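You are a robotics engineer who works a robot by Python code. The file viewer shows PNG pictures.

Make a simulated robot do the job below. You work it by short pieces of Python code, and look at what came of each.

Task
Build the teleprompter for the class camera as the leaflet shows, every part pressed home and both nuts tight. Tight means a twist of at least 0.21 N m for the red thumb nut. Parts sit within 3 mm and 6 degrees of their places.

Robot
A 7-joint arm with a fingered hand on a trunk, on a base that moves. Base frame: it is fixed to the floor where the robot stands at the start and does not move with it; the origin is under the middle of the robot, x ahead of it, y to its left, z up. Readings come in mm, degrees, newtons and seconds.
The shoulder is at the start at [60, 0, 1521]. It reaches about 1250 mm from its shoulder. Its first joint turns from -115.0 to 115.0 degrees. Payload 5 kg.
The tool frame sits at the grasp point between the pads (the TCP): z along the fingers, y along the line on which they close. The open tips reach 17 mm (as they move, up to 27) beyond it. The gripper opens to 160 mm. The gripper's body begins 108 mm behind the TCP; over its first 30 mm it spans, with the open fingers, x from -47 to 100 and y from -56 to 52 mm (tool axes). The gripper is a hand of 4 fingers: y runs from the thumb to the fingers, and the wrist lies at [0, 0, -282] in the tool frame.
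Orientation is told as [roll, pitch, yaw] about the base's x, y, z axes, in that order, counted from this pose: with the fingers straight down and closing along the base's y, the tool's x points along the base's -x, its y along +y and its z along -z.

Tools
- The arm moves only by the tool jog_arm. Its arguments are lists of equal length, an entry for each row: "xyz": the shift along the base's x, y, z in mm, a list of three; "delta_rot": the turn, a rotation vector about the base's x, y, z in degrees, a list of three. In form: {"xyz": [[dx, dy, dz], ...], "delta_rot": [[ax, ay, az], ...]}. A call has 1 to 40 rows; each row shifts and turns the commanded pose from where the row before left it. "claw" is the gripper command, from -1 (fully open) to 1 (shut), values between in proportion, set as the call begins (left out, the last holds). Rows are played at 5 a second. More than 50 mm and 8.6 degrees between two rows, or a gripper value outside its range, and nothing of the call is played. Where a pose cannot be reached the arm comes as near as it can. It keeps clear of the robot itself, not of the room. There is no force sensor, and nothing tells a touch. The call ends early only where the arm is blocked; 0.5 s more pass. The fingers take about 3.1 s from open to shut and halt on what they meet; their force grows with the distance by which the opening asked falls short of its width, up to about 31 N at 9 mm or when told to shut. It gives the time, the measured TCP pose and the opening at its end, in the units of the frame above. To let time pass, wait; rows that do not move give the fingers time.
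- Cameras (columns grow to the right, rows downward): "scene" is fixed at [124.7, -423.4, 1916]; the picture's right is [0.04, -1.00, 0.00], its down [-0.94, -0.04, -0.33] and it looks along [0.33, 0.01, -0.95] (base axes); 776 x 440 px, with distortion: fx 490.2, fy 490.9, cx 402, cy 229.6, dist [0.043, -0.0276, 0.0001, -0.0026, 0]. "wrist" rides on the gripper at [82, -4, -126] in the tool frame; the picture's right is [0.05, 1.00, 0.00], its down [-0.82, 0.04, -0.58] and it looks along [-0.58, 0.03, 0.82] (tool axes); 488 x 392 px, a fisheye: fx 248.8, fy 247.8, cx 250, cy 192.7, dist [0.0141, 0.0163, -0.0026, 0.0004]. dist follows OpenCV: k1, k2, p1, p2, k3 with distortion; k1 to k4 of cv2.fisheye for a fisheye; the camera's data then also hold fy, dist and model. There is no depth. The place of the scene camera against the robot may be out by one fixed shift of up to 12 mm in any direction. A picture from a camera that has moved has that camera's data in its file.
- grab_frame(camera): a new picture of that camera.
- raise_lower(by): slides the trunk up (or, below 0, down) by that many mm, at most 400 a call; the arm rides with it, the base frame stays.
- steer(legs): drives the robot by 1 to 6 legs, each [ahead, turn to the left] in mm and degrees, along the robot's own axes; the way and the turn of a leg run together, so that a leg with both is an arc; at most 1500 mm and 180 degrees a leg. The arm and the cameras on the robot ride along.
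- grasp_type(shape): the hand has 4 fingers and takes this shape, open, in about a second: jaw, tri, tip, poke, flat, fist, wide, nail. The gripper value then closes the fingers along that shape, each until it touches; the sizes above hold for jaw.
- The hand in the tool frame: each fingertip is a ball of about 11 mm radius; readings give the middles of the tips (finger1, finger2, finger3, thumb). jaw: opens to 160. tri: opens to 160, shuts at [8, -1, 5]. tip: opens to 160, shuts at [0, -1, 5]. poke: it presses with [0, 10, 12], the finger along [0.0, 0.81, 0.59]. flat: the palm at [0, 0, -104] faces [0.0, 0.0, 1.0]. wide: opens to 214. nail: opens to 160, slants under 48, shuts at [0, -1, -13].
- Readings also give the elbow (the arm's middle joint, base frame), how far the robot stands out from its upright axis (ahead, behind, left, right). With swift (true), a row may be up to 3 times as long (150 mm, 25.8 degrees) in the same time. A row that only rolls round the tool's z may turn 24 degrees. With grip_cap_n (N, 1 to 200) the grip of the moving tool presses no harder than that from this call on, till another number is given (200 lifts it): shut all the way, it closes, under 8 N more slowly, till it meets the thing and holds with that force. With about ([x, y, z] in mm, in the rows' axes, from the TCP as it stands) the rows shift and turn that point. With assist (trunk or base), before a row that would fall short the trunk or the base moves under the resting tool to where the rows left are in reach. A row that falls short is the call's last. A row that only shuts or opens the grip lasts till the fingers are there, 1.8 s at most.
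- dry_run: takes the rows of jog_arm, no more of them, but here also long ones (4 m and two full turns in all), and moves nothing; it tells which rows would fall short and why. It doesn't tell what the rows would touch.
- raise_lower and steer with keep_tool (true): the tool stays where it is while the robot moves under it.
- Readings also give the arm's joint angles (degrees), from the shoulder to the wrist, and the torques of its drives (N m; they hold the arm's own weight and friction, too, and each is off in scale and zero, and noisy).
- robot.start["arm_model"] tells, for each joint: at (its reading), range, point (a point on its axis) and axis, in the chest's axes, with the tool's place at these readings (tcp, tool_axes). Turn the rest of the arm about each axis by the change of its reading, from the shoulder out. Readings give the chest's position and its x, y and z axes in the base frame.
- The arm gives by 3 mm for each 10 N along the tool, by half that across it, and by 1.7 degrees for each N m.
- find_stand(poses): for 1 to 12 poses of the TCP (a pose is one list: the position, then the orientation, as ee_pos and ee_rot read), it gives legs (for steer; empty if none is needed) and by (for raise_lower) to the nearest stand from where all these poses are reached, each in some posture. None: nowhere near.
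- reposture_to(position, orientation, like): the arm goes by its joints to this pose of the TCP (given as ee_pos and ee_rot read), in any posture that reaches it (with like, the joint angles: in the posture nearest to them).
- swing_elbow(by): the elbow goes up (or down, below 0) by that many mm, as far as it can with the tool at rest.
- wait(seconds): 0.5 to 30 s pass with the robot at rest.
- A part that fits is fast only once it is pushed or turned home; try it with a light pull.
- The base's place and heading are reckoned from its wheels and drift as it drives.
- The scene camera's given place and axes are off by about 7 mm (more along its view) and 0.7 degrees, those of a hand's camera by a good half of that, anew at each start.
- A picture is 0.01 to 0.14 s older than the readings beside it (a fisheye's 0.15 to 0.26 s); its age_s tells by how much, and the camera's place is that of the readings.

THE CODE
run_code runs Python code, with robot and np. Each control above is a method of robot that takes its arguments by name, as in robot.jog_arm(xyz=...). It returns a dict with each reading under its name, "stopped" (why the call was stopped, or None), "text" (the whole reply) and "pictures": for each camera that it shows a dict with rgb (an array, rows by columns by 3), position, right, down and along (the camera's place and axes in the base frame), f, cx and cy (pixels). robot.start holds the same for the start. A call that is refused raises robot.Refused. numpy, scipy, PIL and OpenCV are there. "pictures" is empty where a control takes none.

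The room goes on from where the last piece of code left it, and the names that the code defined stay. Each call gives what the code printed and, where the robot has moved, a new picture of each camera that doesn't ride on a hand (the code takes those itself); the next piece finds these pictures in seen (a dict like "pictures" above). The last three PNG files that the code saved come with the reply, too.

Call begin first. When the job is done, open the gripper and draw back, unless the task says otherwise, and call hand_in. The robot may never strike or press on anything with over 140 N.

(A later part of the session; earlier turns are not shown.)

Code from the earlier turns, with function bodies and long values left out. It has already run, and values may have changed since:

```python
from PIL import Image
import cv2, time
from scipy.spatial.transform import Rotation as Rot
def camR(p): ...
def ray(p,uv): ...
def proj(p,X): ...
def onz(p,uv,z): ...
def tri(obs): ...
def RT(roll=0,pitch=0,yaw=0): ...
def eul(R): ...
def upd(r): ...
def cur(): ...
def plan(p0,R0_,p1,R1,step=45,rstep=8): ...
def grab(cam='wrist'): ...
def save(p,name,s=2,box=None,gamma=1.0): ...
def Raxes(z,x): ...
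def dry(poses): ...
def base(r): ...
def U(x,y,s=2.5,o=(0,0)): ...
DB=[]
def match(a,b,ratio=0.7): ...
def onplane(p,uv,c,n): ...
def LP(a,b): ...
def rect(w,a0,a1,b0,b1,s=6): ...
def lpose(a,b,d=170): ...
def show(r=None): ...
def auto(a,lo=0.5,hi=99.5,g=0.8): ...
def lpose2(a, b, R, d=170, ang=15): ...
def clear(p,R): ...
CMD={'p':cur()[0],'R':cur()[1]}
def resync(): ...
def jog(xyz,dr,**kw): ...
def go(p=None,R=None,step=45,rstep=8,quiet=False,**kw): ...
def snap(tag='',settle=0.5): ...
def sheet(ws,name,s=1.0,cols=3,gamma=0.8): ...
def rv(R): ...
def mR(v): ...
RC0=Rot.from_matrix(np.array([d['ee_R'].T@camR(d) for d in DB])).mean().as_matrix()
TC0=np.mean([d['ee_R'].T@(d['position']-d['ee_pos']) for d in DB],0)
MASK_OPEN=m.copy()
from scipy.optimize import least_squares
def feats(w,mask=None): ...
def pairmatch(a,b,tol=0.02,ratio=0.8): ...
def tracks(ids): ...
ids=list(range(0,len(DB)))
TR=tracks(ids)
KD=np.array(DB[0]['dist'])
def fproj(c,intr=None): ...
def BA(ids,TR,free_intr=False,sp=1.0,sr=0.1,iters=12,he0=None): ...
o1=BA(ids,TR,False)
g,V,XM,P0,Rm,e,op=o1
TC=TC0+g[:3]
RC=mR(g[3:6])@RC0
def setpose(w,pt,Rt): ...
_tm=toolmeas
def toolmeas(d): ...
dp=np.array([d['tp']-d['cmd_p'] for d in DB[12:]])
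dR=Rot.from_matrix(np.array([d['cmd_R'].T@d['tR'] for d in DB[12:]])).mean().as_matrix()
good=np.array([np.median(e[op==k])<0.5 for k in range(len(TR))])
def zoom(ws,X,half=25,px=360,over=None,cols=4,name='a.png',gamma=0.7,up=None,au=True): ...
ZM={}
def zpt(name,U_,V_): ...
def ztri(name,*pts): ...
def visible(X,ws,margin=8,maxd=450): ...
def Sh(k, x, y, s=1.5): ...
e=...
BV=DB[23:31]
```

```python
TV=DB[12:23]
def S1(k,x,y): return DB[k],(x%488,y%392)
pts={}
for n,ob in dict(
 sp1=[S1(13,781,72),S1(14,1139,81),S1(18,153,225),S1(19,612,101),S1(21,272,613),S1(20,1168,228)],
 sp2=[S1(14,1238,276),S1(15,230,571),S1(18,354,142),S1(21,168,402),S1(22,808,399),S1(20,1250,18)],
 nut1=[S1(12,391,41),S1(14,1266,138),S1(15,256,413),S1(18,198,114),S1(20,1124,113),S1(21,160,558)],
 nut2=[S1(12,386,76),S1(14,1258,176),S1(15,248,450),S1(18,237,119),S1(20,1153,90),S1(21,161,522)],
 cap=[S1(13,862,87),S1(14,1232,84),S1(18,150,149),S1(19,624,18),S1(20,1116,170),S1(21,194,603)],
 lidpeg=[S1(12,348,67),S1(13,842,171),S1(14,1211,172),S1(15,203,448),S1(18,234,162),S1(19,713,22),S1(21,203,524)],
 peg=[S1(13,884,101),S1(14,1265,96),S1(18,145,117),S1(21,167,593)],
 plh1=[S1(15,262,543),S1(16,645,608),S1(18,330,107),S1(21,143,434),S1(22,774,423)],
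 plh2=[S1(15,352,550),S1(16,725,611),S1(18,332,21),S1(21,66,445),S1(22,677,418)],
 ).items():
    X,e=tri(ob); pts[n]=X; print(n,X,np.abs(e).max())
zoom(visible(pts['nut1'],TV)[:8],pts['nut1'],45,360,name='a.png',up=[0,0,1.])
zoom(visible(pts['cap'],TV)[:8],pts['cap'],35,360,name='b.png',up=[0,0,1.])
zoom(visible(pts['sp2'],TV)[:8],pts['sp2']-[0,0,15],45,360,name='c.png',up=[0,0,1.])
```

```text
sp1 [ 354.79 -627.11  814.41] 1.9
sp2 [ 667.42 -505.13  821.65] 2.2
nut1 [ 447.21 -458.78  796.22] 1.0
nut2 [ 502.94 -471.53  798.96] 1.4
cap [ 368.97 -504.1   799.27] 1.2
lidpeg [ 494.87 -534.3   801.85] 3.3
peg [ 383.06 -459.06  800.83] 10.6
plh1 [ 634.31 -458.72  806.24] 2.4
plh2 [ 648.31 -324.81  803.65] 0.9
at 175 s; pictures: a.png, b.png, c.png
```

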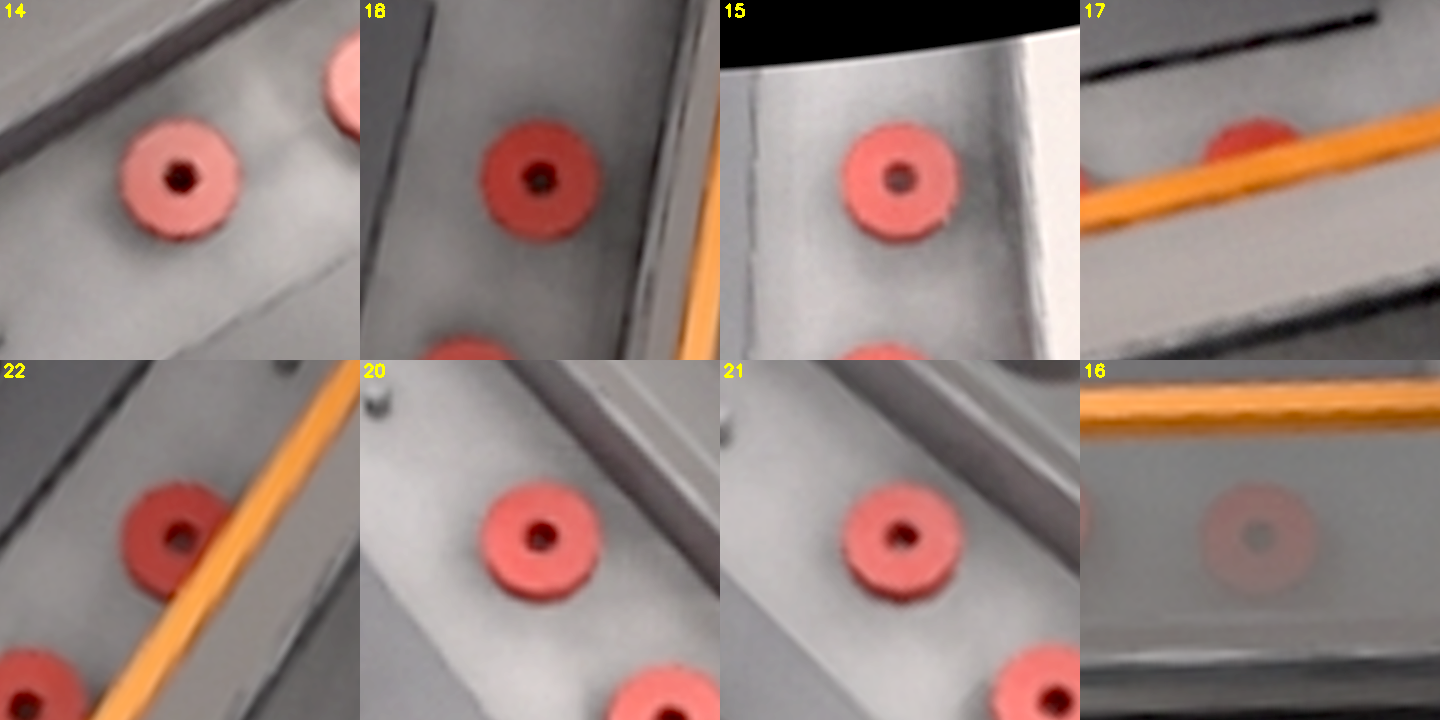

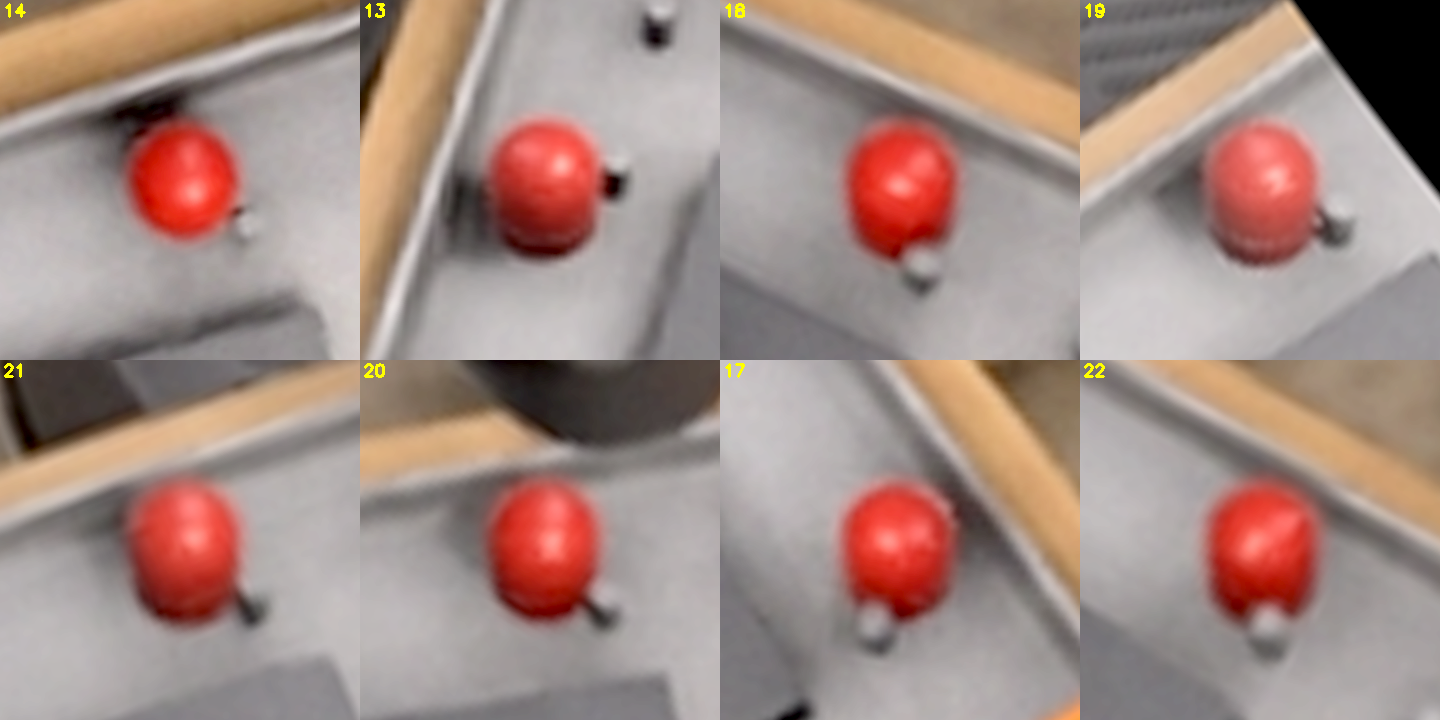

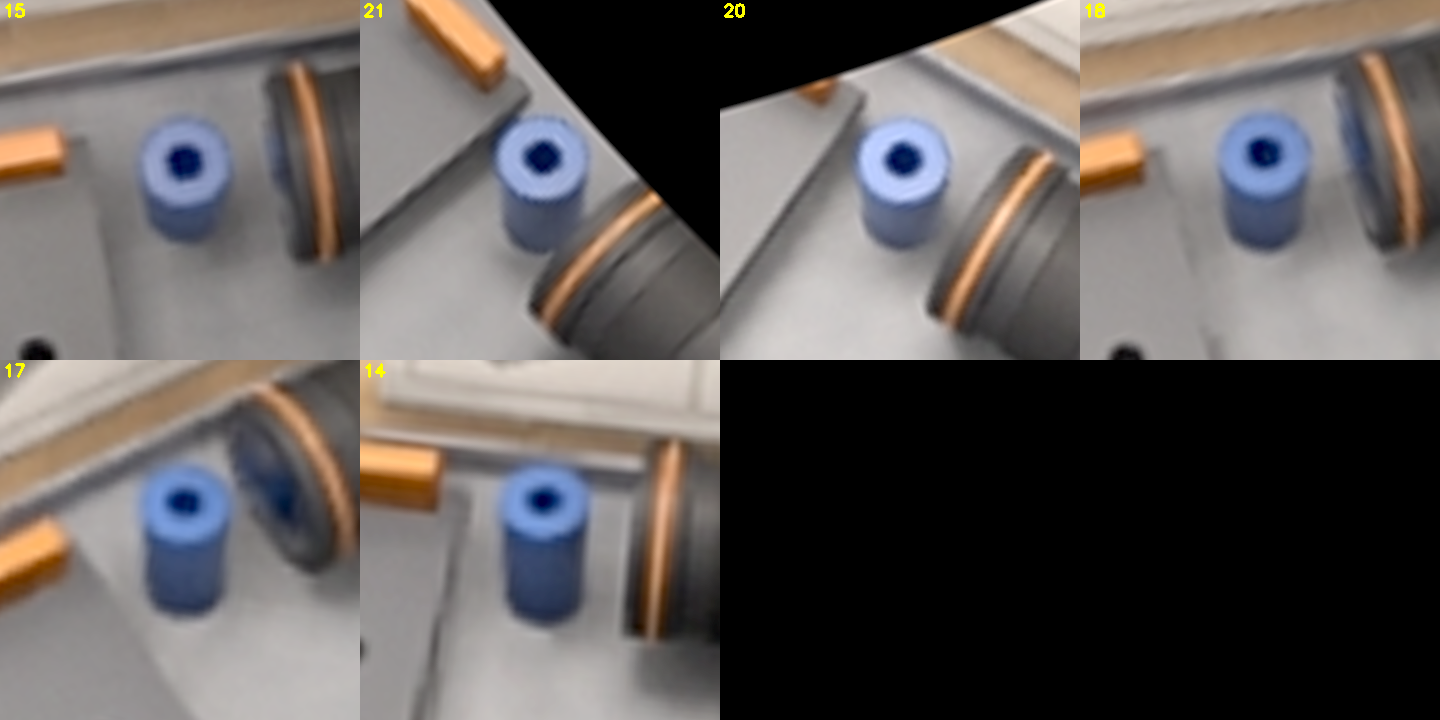

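```python
def seg(a,b,n=None,trim=1.5):
    a=np.array(a,float);b=np.array(b,float);L=np.linalg.norm(b-a); n=n or 12
    t=np.linspace(min(trim/L,.3),1-min(trim/L,.3),n)[:,None]
    return a+t*(b-a),np.tile((b-a)/L,(n,1))
def circ(c,r,n=24,R=np.eye(3),a0=0,a1=360):
    t=np.radians(np.linspace(a0,a1,n,endpoint=(a1-a0)<360))
    return np.array(c)+r*np.c_[np.cos(t),np.sin(t),0*t]@R.T,np.c_[-np.sin(t),np.cos(t),0*t]@R.T
def cylsil(a,b,r,w,n=8):
    a=np.array(a,float);b=np.array(b,float); ax=(b-a)/np.linalg.norm(b-a); v=w['position']-a; v-=ax*(v@ax); D=np.linalg.norm(v); v/=D; s=np.cross(ax,v)
    k=min(r/D,0.99)
    return [seg(a+r*(v*k+sg*s*np.sqrt(1-k*k)),b+r*(v*k+sg*s*np.sqrt(1-k*k)),n,0.5) for sg in(1,-1)]
def neararc(c,r,w,n=10,half=70):
    v=w['position']-np.array(c); a=np.degrees(np.arctan2(v[1],v[0])); return circ(c,r,n,a0=a-half,a1=a+half)
def cat(L): return np.vstack([l[0] for l in L]),np.vstack([l[1] for l in L])
def fimg(w):
    if 'fi' not in w: w['fi']=cv2.GaussianBlur((255*(w['rgb']/255.)**0.75).astype(np.float32),(0,0),0.5)
    return w['fi']
def findedges(w,P,T,s,mask=None,thr=4):
    uv=proj(w,P); t=proj(w,P+T*0.2)-uv; t/=np.linalg.norm(t,axis=1)[:,None]+1e-9; n=np.c_[-t[:,1],t[:,0]]
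    ds=np.arange(-s-0.5,s+0.51,0.125); prof=0
    for k in(-0.7,0,0.7):
        q=(uv[:,None]+n[:,None]*ds[None,:,None]+k*t[:,None]).astype(np.float32)
        prof=prof+cv2.remap(fimg(w),q[...,0],q[...,1],cv2.INTER_CUBIC)/3
    gr=np.linalg.norm(prof[:,8:]-prof[:,:-8],axis=2); d=ds[4:-4]
    pk=np.zeros_like(gr,bool); pk[:,1:-1]=(gr[:,1:-1]>=gr[:,:-2])&(gr[:,1:-1]>gr[:,2:])
    sc=gr*pk*np.exp(-0.5*(d/(s*0.8))**2); j=sc.argmax(1); ii=np.arange(len(P))
    H,Wd=w['rgb'].shape[:2]
    ok=(sc.max(1)>0)&(gr[ii,j]>thr)&(uv[:,0]>3)&(uv[:,0]<Wd-4)&(uv[:,1]>3)&(uv[:,1]<H-4)
    mk=w.get('mask',MASK_OPEN) if mask is None else mask
    if mk is not False: ok&=mk[np.clip(uv[:,1],0,H-1).astype(int),np.clip(uv[:,0],0,Wd-1).astype(int)]==0
    return uv+n*d[j][:,None],n,ok*np.minimum(gr[ii,j]/20,1)
def efit(model,x0,ws,fix=(),search=(3,2,1.3,1.0),prior=None,mask=None,verbose=True):
    x=np.array(x0,float); fr=[i for i in range(len(x)) if i not in fix]
    for s in search:
        E=[findedges(w,*cat(model(x,w)),s,mask) for w in ws]
        def f(y):
            xx=x.copy(); xx[fr]=y
            r=[((proj(w,cat(model(xx,w))[0])-e[0])*e[1]).sum(1)*e[2] for w,e in zip(ws,E)]
            if prior is not None: r.append((xx-np.array(x0))/np.array(prior)*0.3)
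            return np.concatenate(r)
        o=least_squares(f,x[fr],loss='cauchy',f_scale=max(0.3,s/4),diff_step=None,x_scale=1.0); x[fr]=o.x
    nz=o.fun[np.abs(o.fun)>1e-9]
    try: sd=np.sqrt(np.diag(np.linalg.inv(o.jac.T@o.jac)))*0.3
    except Exception: sd=np.nan
    if verbose: print(x,'mad %.2f n %d'%(np.median(np.abs(nz)),len(nz)),'sd',sd)
    return x
def Fr(x,y,z,yaw):
    R=mR([0,0,yaw]); o=np.array([x,y,z],float)
    return lambda a,b,c=0: o+R@np.array([a,b,c],float)
def rectm(F,a0,a1,b0,b1,c=0,n=12):
    q=[F(a0,b0,c),F(a1,b0,c),F(a1,b1,c),F(a0,b1,c)]
    return [seg(q[i],q[(i+1)%4],n) for i in range(4)]
def ov(model,x,w=None): return [l[0] for l in model(x,w)]
def m_ring(x,w): return [circ(x[:3],x[3]),circ(x[:3],x[4],12)]
def m_cyl(x,w): return [circ(x[:3],x[3]),circ(x[:3],x[4],12)]+cylsil(x[:3],[x[0],x[1],x[5]],x[3],w)+[neararc([x[0],x[1],x[5]],x[3],w)]
sp2=efit(m_cyl,[667.4,-505.1,822,11,4,784],visible(pts['sp2'],TV))
sp1=efit(m_cyl,[354.8,-627.1,820,11,4,784],visible(pts['sp1'],TV))
vs=[DB[i] for i in(12,13,14,15,18,20,21)]
nut1=efit(m_cyl,[447.2,-458.8,797,15,4,785],vs)
nut2=efit(m_cyl,[502.9,-471.5,797,15,4,785],vs)
def m_plate(x,w): return rectm(Fr(*x[:4]),-x[4],x[4],-x[5],x[5],n=30)
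pl=efit(m_plate,[730.2,-63.9,792,-5.3,108,180],BV)
def m_stud(x,w): return cylsil([x[0],x[1],793],[x[0],x[1],x[2]-2],x[3],w,12)+[circ(x[:3],x[4],12),neararc([x[0],x[1],x[5]],x[3],w,6)]
stN=efit(m_stud,[655.5,-128.4,857,3.8,3.2,792],visible([655.5,-128.4,830],BV),search=(2,1.3,1))
stF=efit(m_stud,[791,-141.3,857,3.8,3.2,792],visible([791,-141.3,830],BV),search=(2,1.3,1))
zoom(visible([791,-141.3,830],BV),[791,-141.3,828],40,360,name='a.png',up=[0,0,1.],over=[circ(stF[:3],stF[3])[0],circ([stF[0],stF[1],stF[5]],stF[3])[0]])
```

```text
[ 666.74 -506.05  822.86   10.32    4.06  785.02] mad 0.21 n 365 sd [0.11 0.05 0.23 0.06 0.08 0.36]
[ 355.61 -627.41  822.73   10.72    4.01  785.03] mad 0.13 n 365 sd [0.07 0.05 0.17 0.05 0.08 0.32]
[ 447.43 -458.97  799.08   14.38    4.    788.89] mad 0.14 n 386 sd [0.06 0.06 0.19 0.04 0.07 0.34]
[ 502.95 -471.8   798.94   14.32    3.97  788.06] mad 0.14 n 365 sd [0.05 0.07 0.22 0.04 0.07 0.51]
[730.14 -63.27 794.65  -5.5  107.27 179.08] mad 0.24 n 730 sd [0.04 0.05 0.14 0.02 0.06 0.07]
[ 655.46 -128.41  857.28    3.82    2.62  795.39] mad 0.19 n 246 sd [0.06 0.05 0.21 0.04 0.06 0.35]
[ 790.93 -141.67  858.51    3.8     2.84  795.87] mad 0.15 n 270 sd [0.05 0.06 0.2  0.04 0.07 0.29]
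at 175 s; pictures: a.png
```

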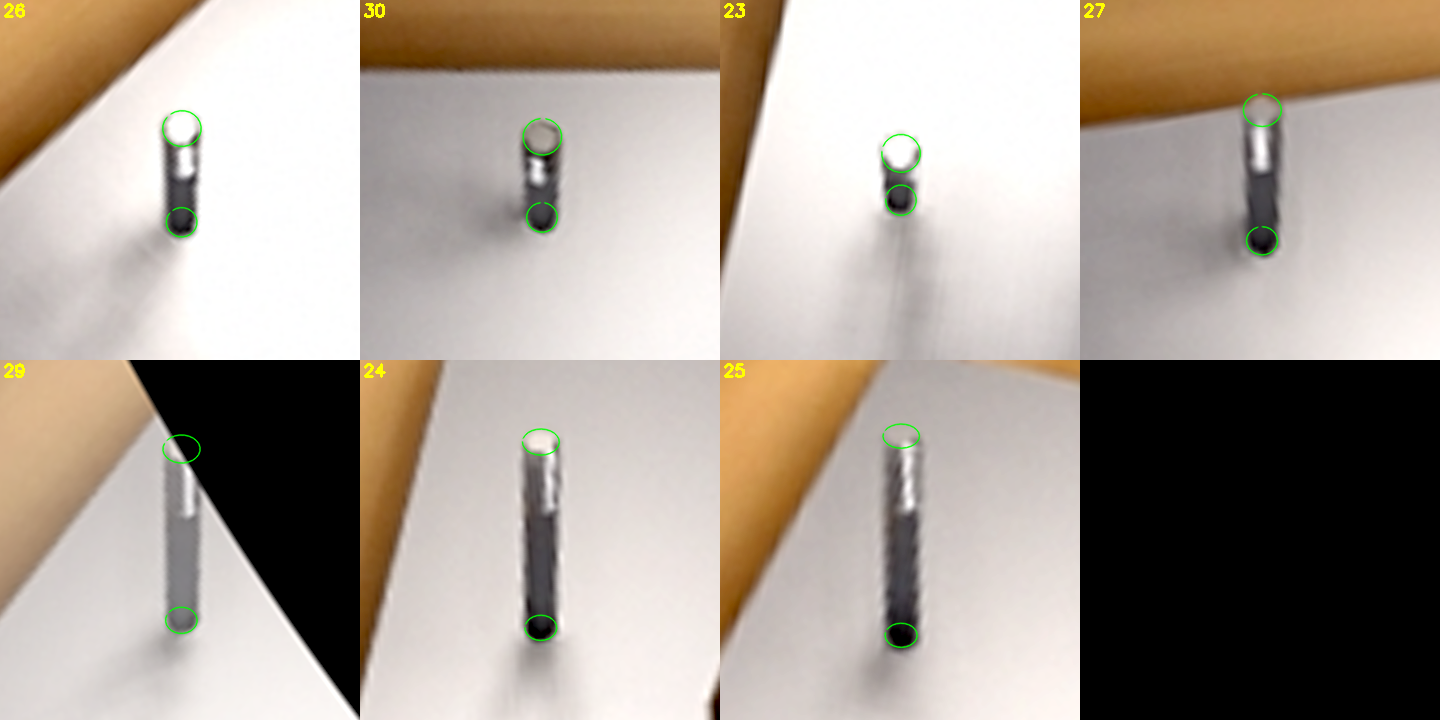

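```python
go([560,-130,1000],RT(0,0,-5.5))
def claw(c,n=1,**kw):
    r=jog([[0,0,0]]*n,[[0,0,0]]*n,claw=float(c),**kw); return r
HS={}
ims=[]
for shp in('jaw','tri','tip','nail'):
    r=upd(robot.grasp_type(shape=shp))
    for c in(-1,0,0.5,0.75,1):
        r=claw(c); r=upd(robot.wait(seconds=0.5)); HS[shp,c]=(r['finger_gap'],r['fingertips']); print(shp,c,r['time'],r['finger_gap'],r['fingertips'])
        if c in(0.5,1): w=grab(); w=dict(w); w['id']=shp+str(c); ims.append(w)
sheet(ims,'a.png',0.8,4)
```

```text
t 177.5 pos [559.1, -129.8, 1000.3] rot [-0.1, -0.1, -5.6] gap 160.2 stop None q [-10.4, 33.4, 27.4, 124.8, -32.2, 28.6, -56.7] elb [324.7, -229.6, 1669.1]
jaw -1 179.2 160.2 [[30.4, 89.5, 5.9], [0.2, 90.5, 5.1], [-29.7, 90.5, 6.1], [0.0, -92.6, 4.1]]
jaw 0 181.9 79.7 [[30.1, 50.8, 5.5], [0.5, 49.4, 5.9], [-30.8, 49.9, 6.1], [-0.1, -52.5, 4.1]]
jaw 0.5 184.3 40.4 [[29.8, 30.9, 6.2], [-0.2, 30.5, 6.0], [-29.8, 31.3, 6.8], [0.4, -32.8, 3.9]]
jaw 0.75 186.2 19.2 [[29.2, 21.7, 6.3], [0.1, 21.1, 6.9], [-30.1, 21.1, 6.8], [1.0, -23.7, 4.0]]
jaw 1 188.0 0.0 [[29.0, -6.9, 0.0], [0.0, 11.9, 6.6], [-29.6, -7.7, 0.1], [-0.4, -4.7, 1.3]]
tri -1 190.9 159.7 [[30.5, 89.8, 6.8], [-0.1, 89.8, 6.3], [-30.7, 125.3, -15.3], [-0.7, -93.0, 3.6]]
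tri 0 194.0 80.0 [[29.9, 51.0, 4.9], [0.3, 50.1, 5.9], [-30.0, 123.8, -14.7], [0.0, -53.3, 4.6]]
tri 0.5 196.3 40.5 [[30.5, 31.0, 6.3], [-0.4, 31.6, 6.4], [-30.0, 121.6, -11.6], [0.3, -31.9, 4.2]]
tri 0.75 198.3 20.9 [[29.8, 20.3, 5.4], [-0.1, 19.5, 6.1], [-29.7, 125.3, -14.1], [-0.1, -21.6, 4.1]]
tri 1 200.3 0.0 [[29.6, -13.5, -4.7], [-0.5, 11.6, 7.5], [-30.4, 111.9, -5.3], [0.3, -5.7, 1.9]]
tip -1 202.4 158.9 [[29.7, 125.1, -15.8], [0.0, 89.9, 5.8], [-30.3, 122.3, -13.0], [0.7, -93.0, 4.2]]
tip 0 205.7 80.1 [[30.4, 119.5, -10.1], [0.2, 50.1, 5.7], [-30.3, 125.2, -14.4], [0.2, -52.7, 4.2]]
tip 0.5 207.9 38.3 [[30.0, 122.4, -11.5], [-0.1, 29.4, 6.0], [-30.3, 125.2, -14.4], [-0.4, -32.3, 3.8]]
tip 0.75 209.7 19.4 [[30.9, 121.1, -11.2], [0.2, 19.9, 6.8], [-30.2, 125.1, -14.9], [0.0, -22.9, 4.1]]
tip 1 211.5 0.1 [[29.2, 112.8, -5.5], [-0.7, 5.3, 6.7], [-29.5, 114.8, -6.7], [0.3, -9.9, 3.3]]
nail -1 213.4 158.0 [[29.8, 125.0, -15.3], [-0.1, 89.8, 6.4], [-30.1, 125.1, -15.2], [-0.1, -92.2, 4.4]]
nail 0 216.4 80.2 [[30.5, 122.7, -13.3], [-0.2, 50.3, 6.1], [-30.1, 125.1, -15.2], [0.1, -52.8, 4.5]]
nail 0.5 219.1 39.1 [[29.9, 124.9, -15.3], [-0.3, 31.2, -12.7], [-29.5, 124.7, -15.5], [-0.4, -33.1, -13.6]]
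nail 0.75 221.1 19.9 [[29.8, 125.6, -15.3], [0.2, 20.6, -11.9], [-30.1, 123.6, -14.3], [0.6, -22.6, -14.5]]
nail 1 223.1 0.1 [[30.2, 112.0, -4.5], [0.1, 5.8, -12.6], [-29.8, 112.3, -5.6], [-0.3, -10.5, -15.1]]
at 223 s; pictures: scene, a.png
```

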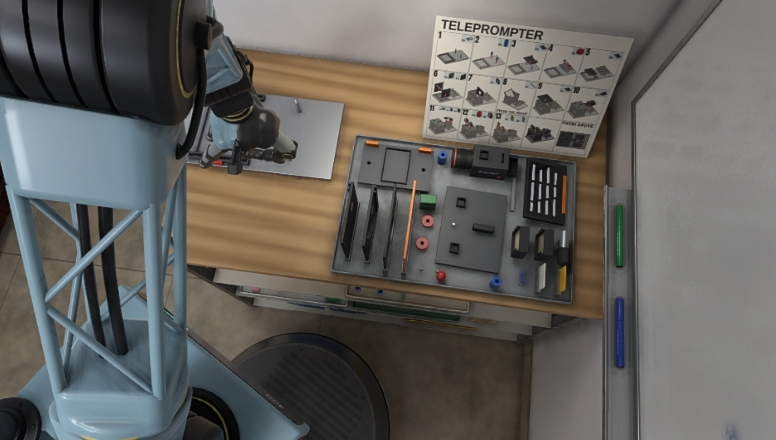

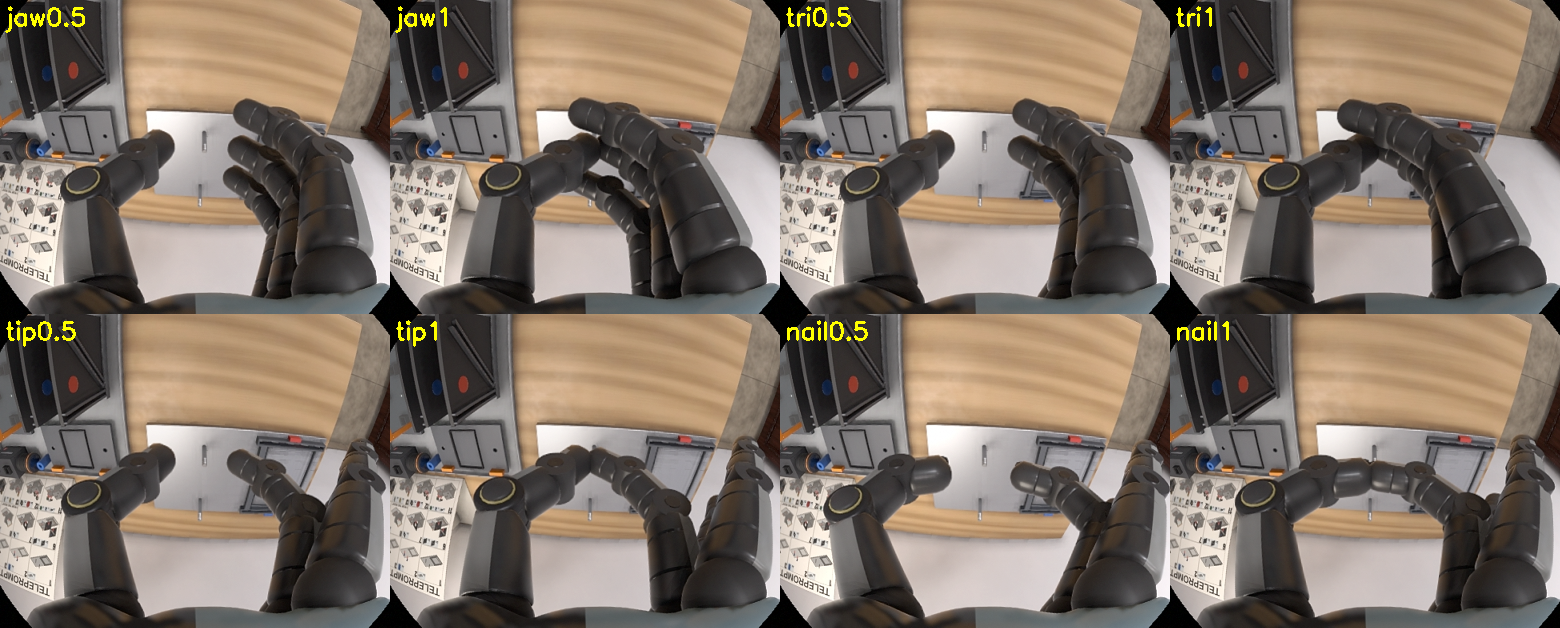

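```python
TOOLCAM=dict(position=TC,right=RC[:,0],down=RC[:,1],along=RC[:,2],f=248.8,fy=247.8,cx=250.,cy=192.7,dist=KD,model='fisheye')
def toolplane(w,x=0,s=3):
    Y,Z=np.meshgrid(np.arange(-130,150,1/s),np.arange(-110,40,1/s))
    uv=proj(TOOLCAM,np.c_[np.full(Y.size,x),Y.ravel(),Z.ravel()]).reshape(Y.shape+(2,)).astype(np.float32)
    im=np.ascontiguousarray(auto(cv2.remap(w['rgb'],uv[...,0],uv[...,1],cv2.INTER_CUBIC),g=0.6))
    for y in range(-120,150,20): cv2.line(im,(int((y+130)*s),0),(int((y+130)*s),im.shape[0]),(0,200,0),1); cv2.putText(im,str(y),(int((y+130)*s)+2,12),0,0.4,(255,255,0),1)
    for z in range(-100,40,20): cv2.line(im,(0,int((z+110)*s)),(im.shape[1],int((z+110)*s)),(0,200,0),1); cv2.putText(im,str(z),(2,int((z+110)*s)-2),0,0.4,(255,255,0),1)
    return im
Image.fromarray(np.vstack([np.hstack([toolplane(ims[4]),toolplane(ims[5])]),np.hstack([toolplane(DB[25]),toolplane(ims[6])])])).save('a.png')
```

```text
at 223 s; pictures: a.png
```

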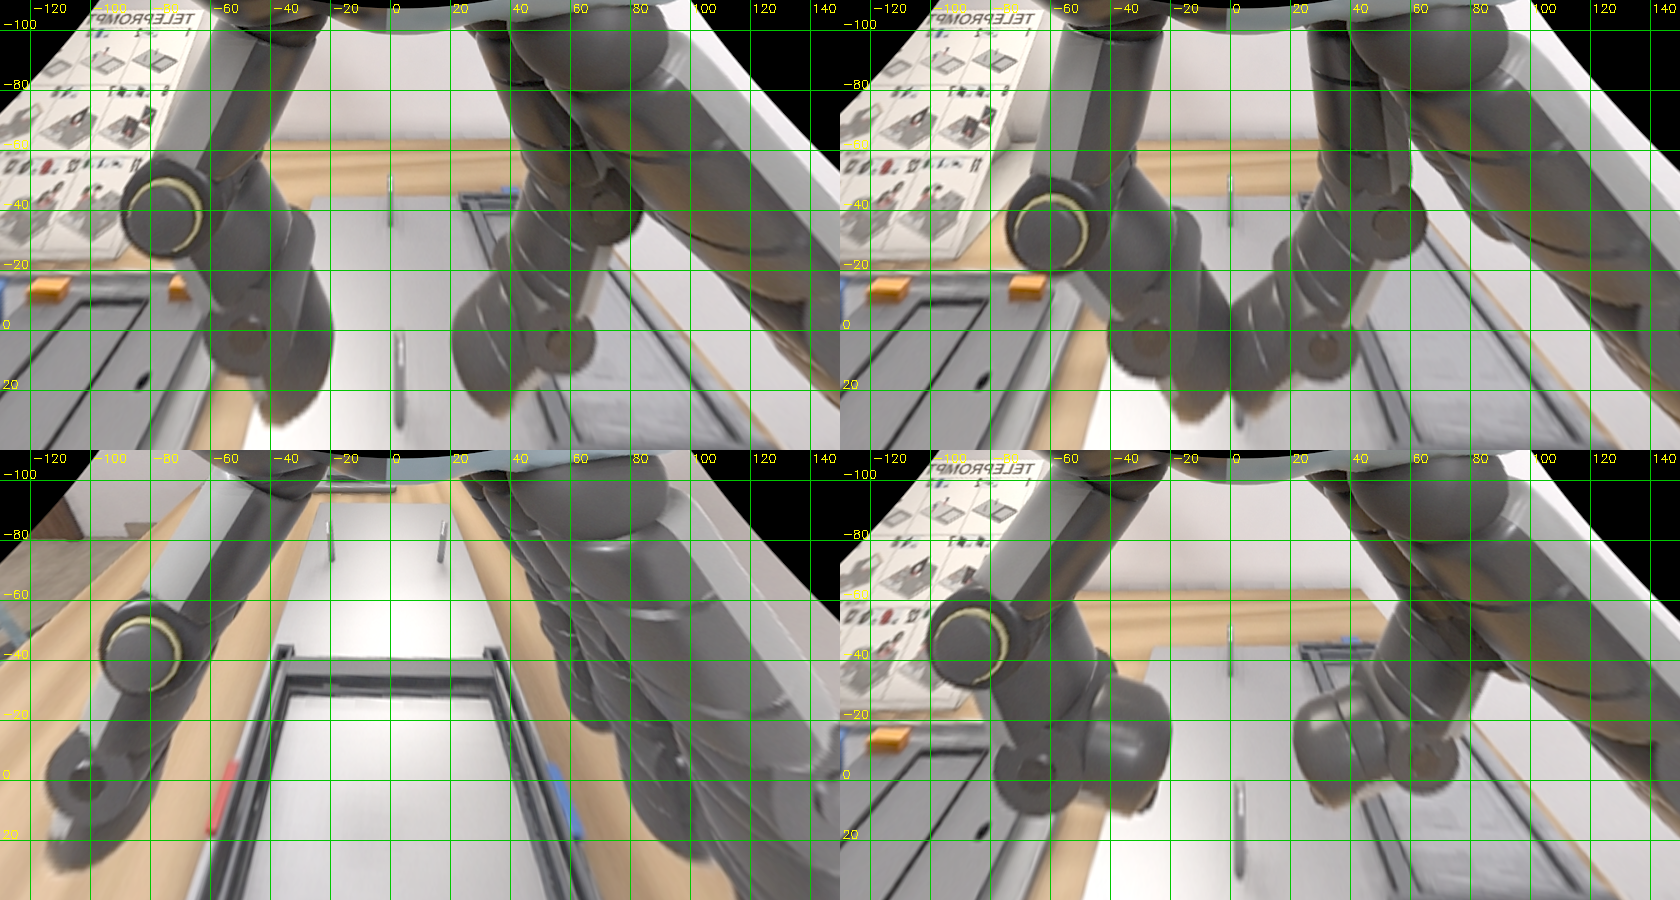

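```python
r=upd(robot.grasp_type(shape='jaw'))
TV2=TV+DB[0:4]
X=[665,-600,820]; zoom([DB[i] for i in(12,14,15,18,19,20)],X,85,480,cols=3,name='a.png')
X=[640,-392,805]; zoom([DB[i] for i in(15,16,17,18,21,22)],X,100,480,cols=3,name='b.png')
X=[548,-470,805]; zoom([DB[i] for i in(12,14,15,18,20,21)],X,40,400,cols=3,name='c.png')
```

```text
at 224 s; pictures: scene, a.png, b.png, c.png
```

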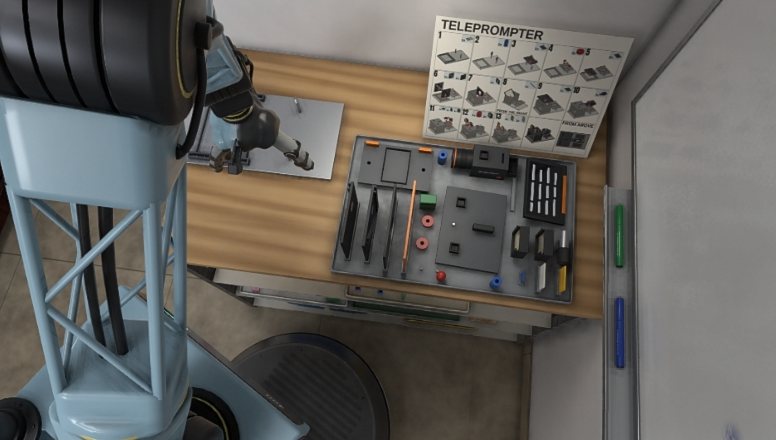

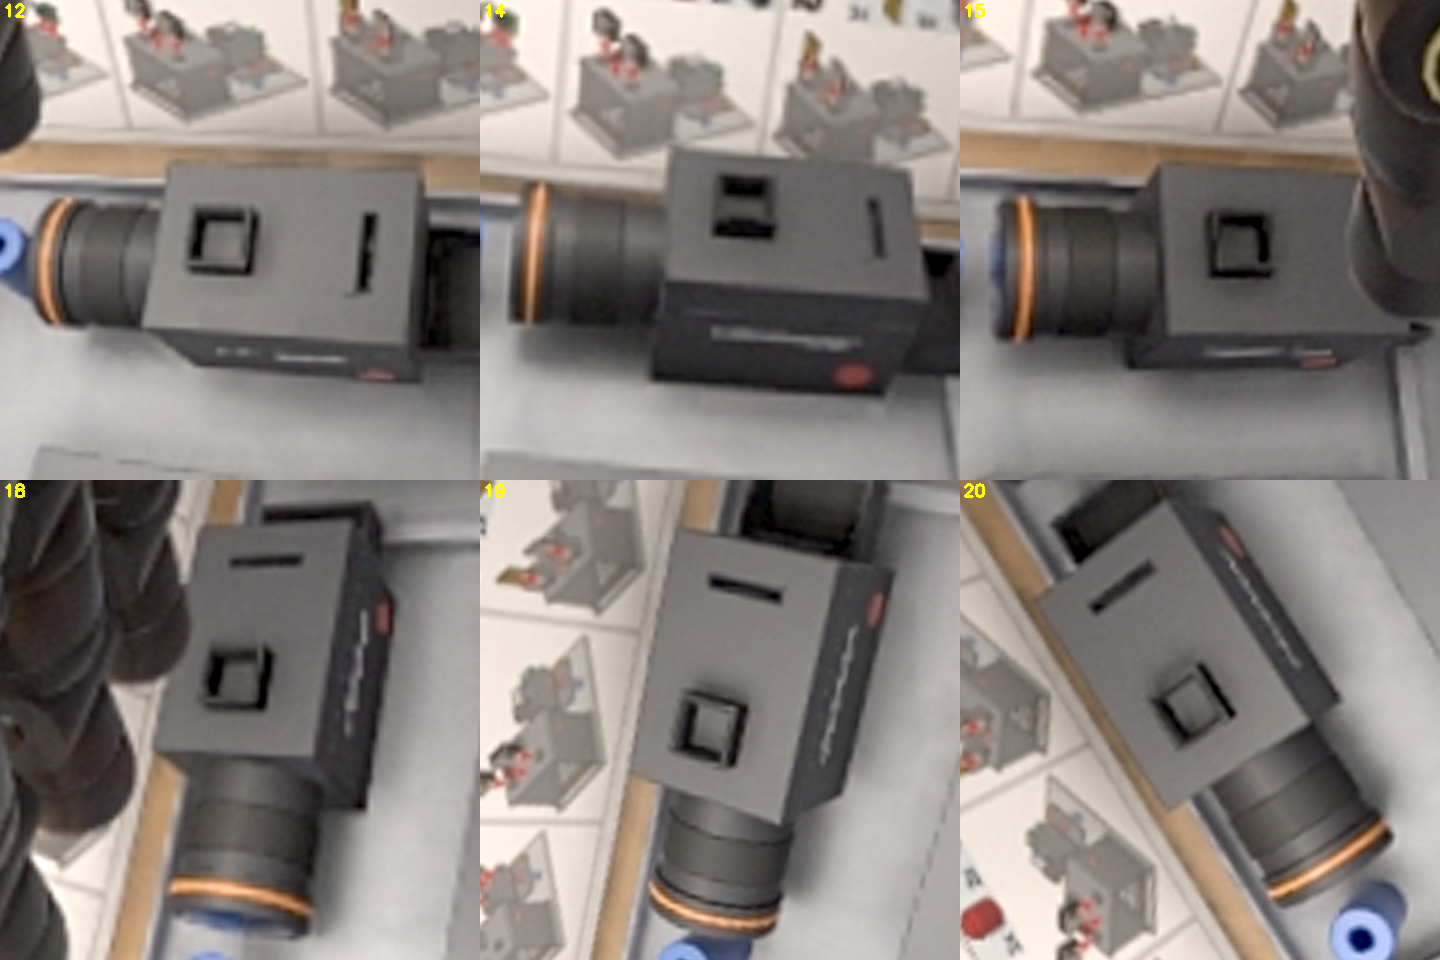

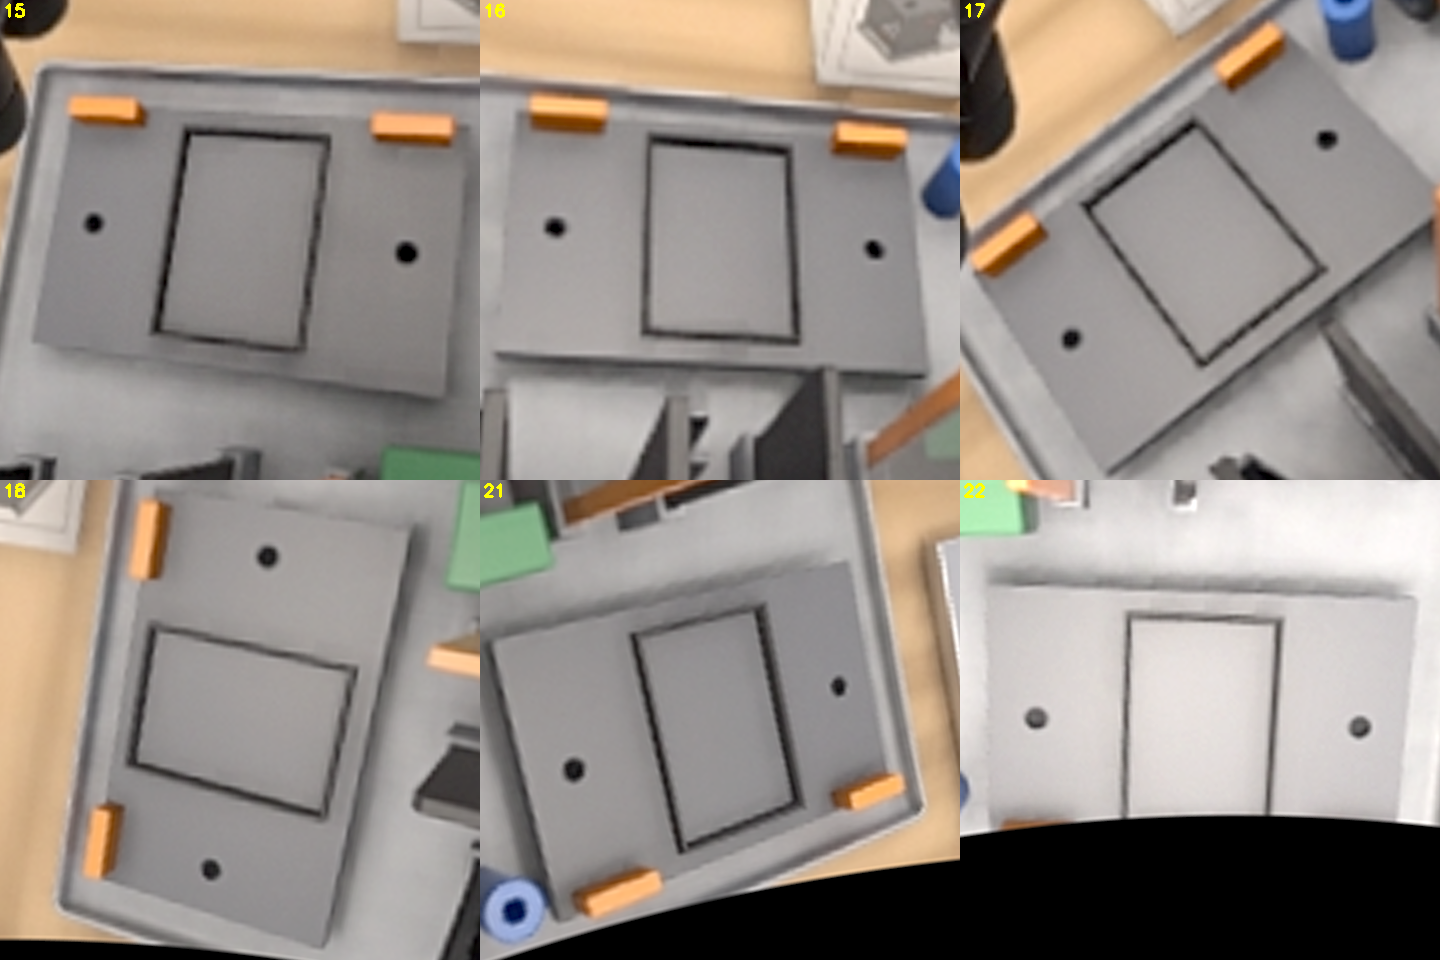

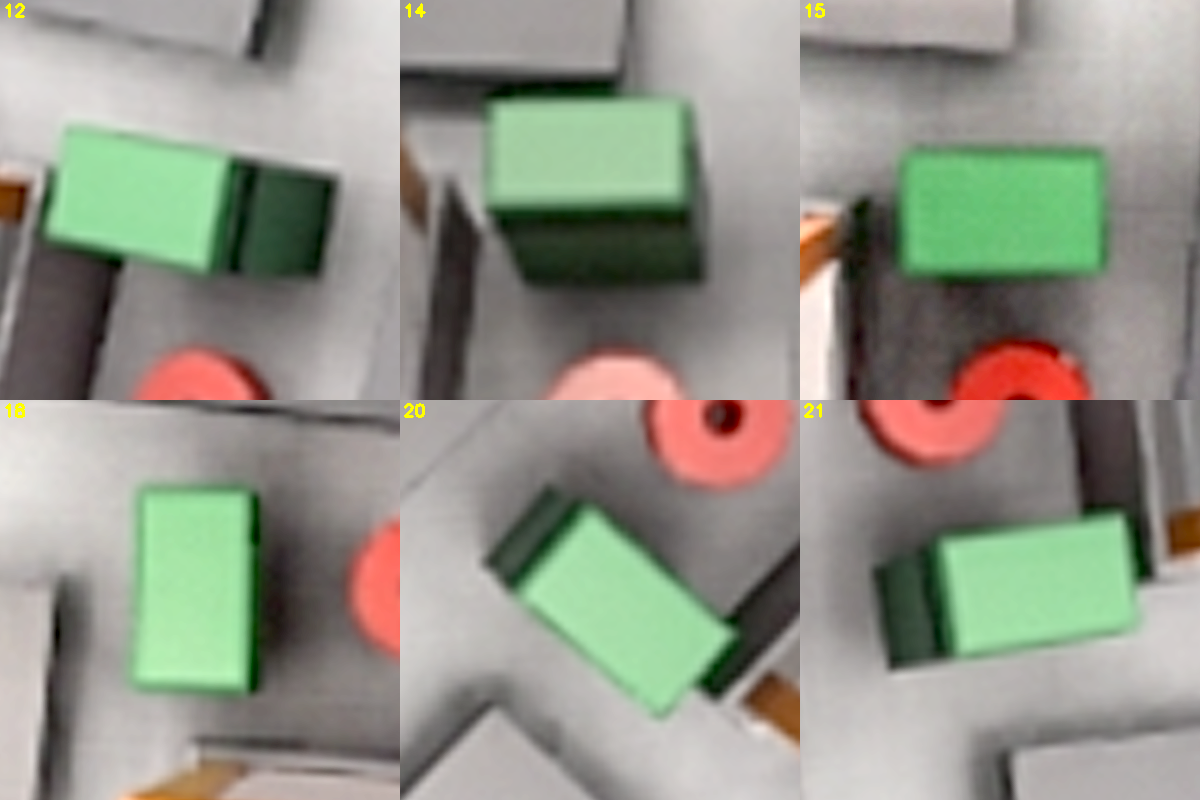

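```python
print('camera top')
c1=ztri('a.png',(170,165),(671,152),(1160,166),(155,752),(631,777),(1168,808))
c2=ztri('a.png',(421,170),(908,168),(199,529),(679,529),(1039,598))
c3=ztri('a.png',(407,344),(926,300),(356,529),(838,563),(1168,500))
c4=ztri('a.png',(143,327),(664,281),(1166,336),(315,757),(783,822),(1308,724))
print('cam bottom'); ztri('a.png',(194,367),(651,380),(1127,368),(365,808),(844,792),(1340,698))
print('lens'); 
print('plate')
q1=ztri('b.png',(33,343),(496,352),(1107,472),(324,947),(847,562),(1416,597))
q2=ztri('b.png',(444,397),(928,373),(408,527),(491,641),(988,583))
q3=ztri('b.png',(469,127),(907,143),(1278,36),(562,919))
print('tabs')
ztri('b.png',(70,98),(531,95),(87,876),(903,787))
ztri('b.png',(135,99),(607,101),(1028,213),(99,804),(847,803))
ztri('b.png',(374,114),(836,123),(1215,66),(133,578),(661,880))
ztri('b.png',(453,116),(907,130),(1275,26),(143,501),(588,914))
print('tray corner'); ztri('b.png',(40,64),(56,910),(925,812))
print('battery')
b1=ztri('c.png',(68,127),(489,101),(906,149),(133,688),(661,716),(1139,626))
b2=ztri('c.png',(231,153),(685,100),(1104,150),(139,489),(521,596),(957,657))
b3=ztri('c.png',(207,270),(683,204),(1104,272),(250,490),(590,508),(941,540))
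b4=ztri('c.png',(47,233),(489,205),(902,272),(248,690),(737,634),(1124,514))
X=[615,-765,800]; zoom([DB[i] for i in(12,13,15,19,20,21)],X,100,480,cols=3,name='a.png')
X=[410,-755,810]; zoom([DB[i] for i in(13,14,18,19,20,21)],X,90,480,cols=3,name='b.png')
X=[470,-580,800]; zoom([DB[i] for i in(13,14,18,19,20,21)],X,125,480,cols=3,name='c.png')
```

```text
camera top
[ 684.06 -580.54  845.31] res 1.1
[ 675.43 -664.29  847.01] res 0.7
[ 619.59 -658.57  844.42] res 0.9
[ 627.9  -574.51  844.48] res 0.7
cam bottom
[ 627.25 -576.07  787.59] res 0.5
lens
plate
[ 596.7  -300.14  802.65] res 0.6
[ 578.14 -473.48  801.19] res 0.7
[ 685.85 -484.14  803.16] res 1.3
tabs
[ 701.49 -316.98  818.65] res 0.6
[ 698.16 -348.31  817.67] res 1.6
[ 686.25 -447.71  819.7 ] res 1.3
[ 683.69 -479.09  818.11] res 0.9
tray corner
[ 728.84 -288.25  795.63] res 0.3
battery
[ 558.86 -452.97  829.82] res 0.8
[ 557.22 -489.78  828.96] res 1.0
[ 535.65 -488.99  830.06] res 0.3
[ 537.28 -451.96  830.63] res 0.5
at 224 s; pictures: a.png, b.png, c.png
```

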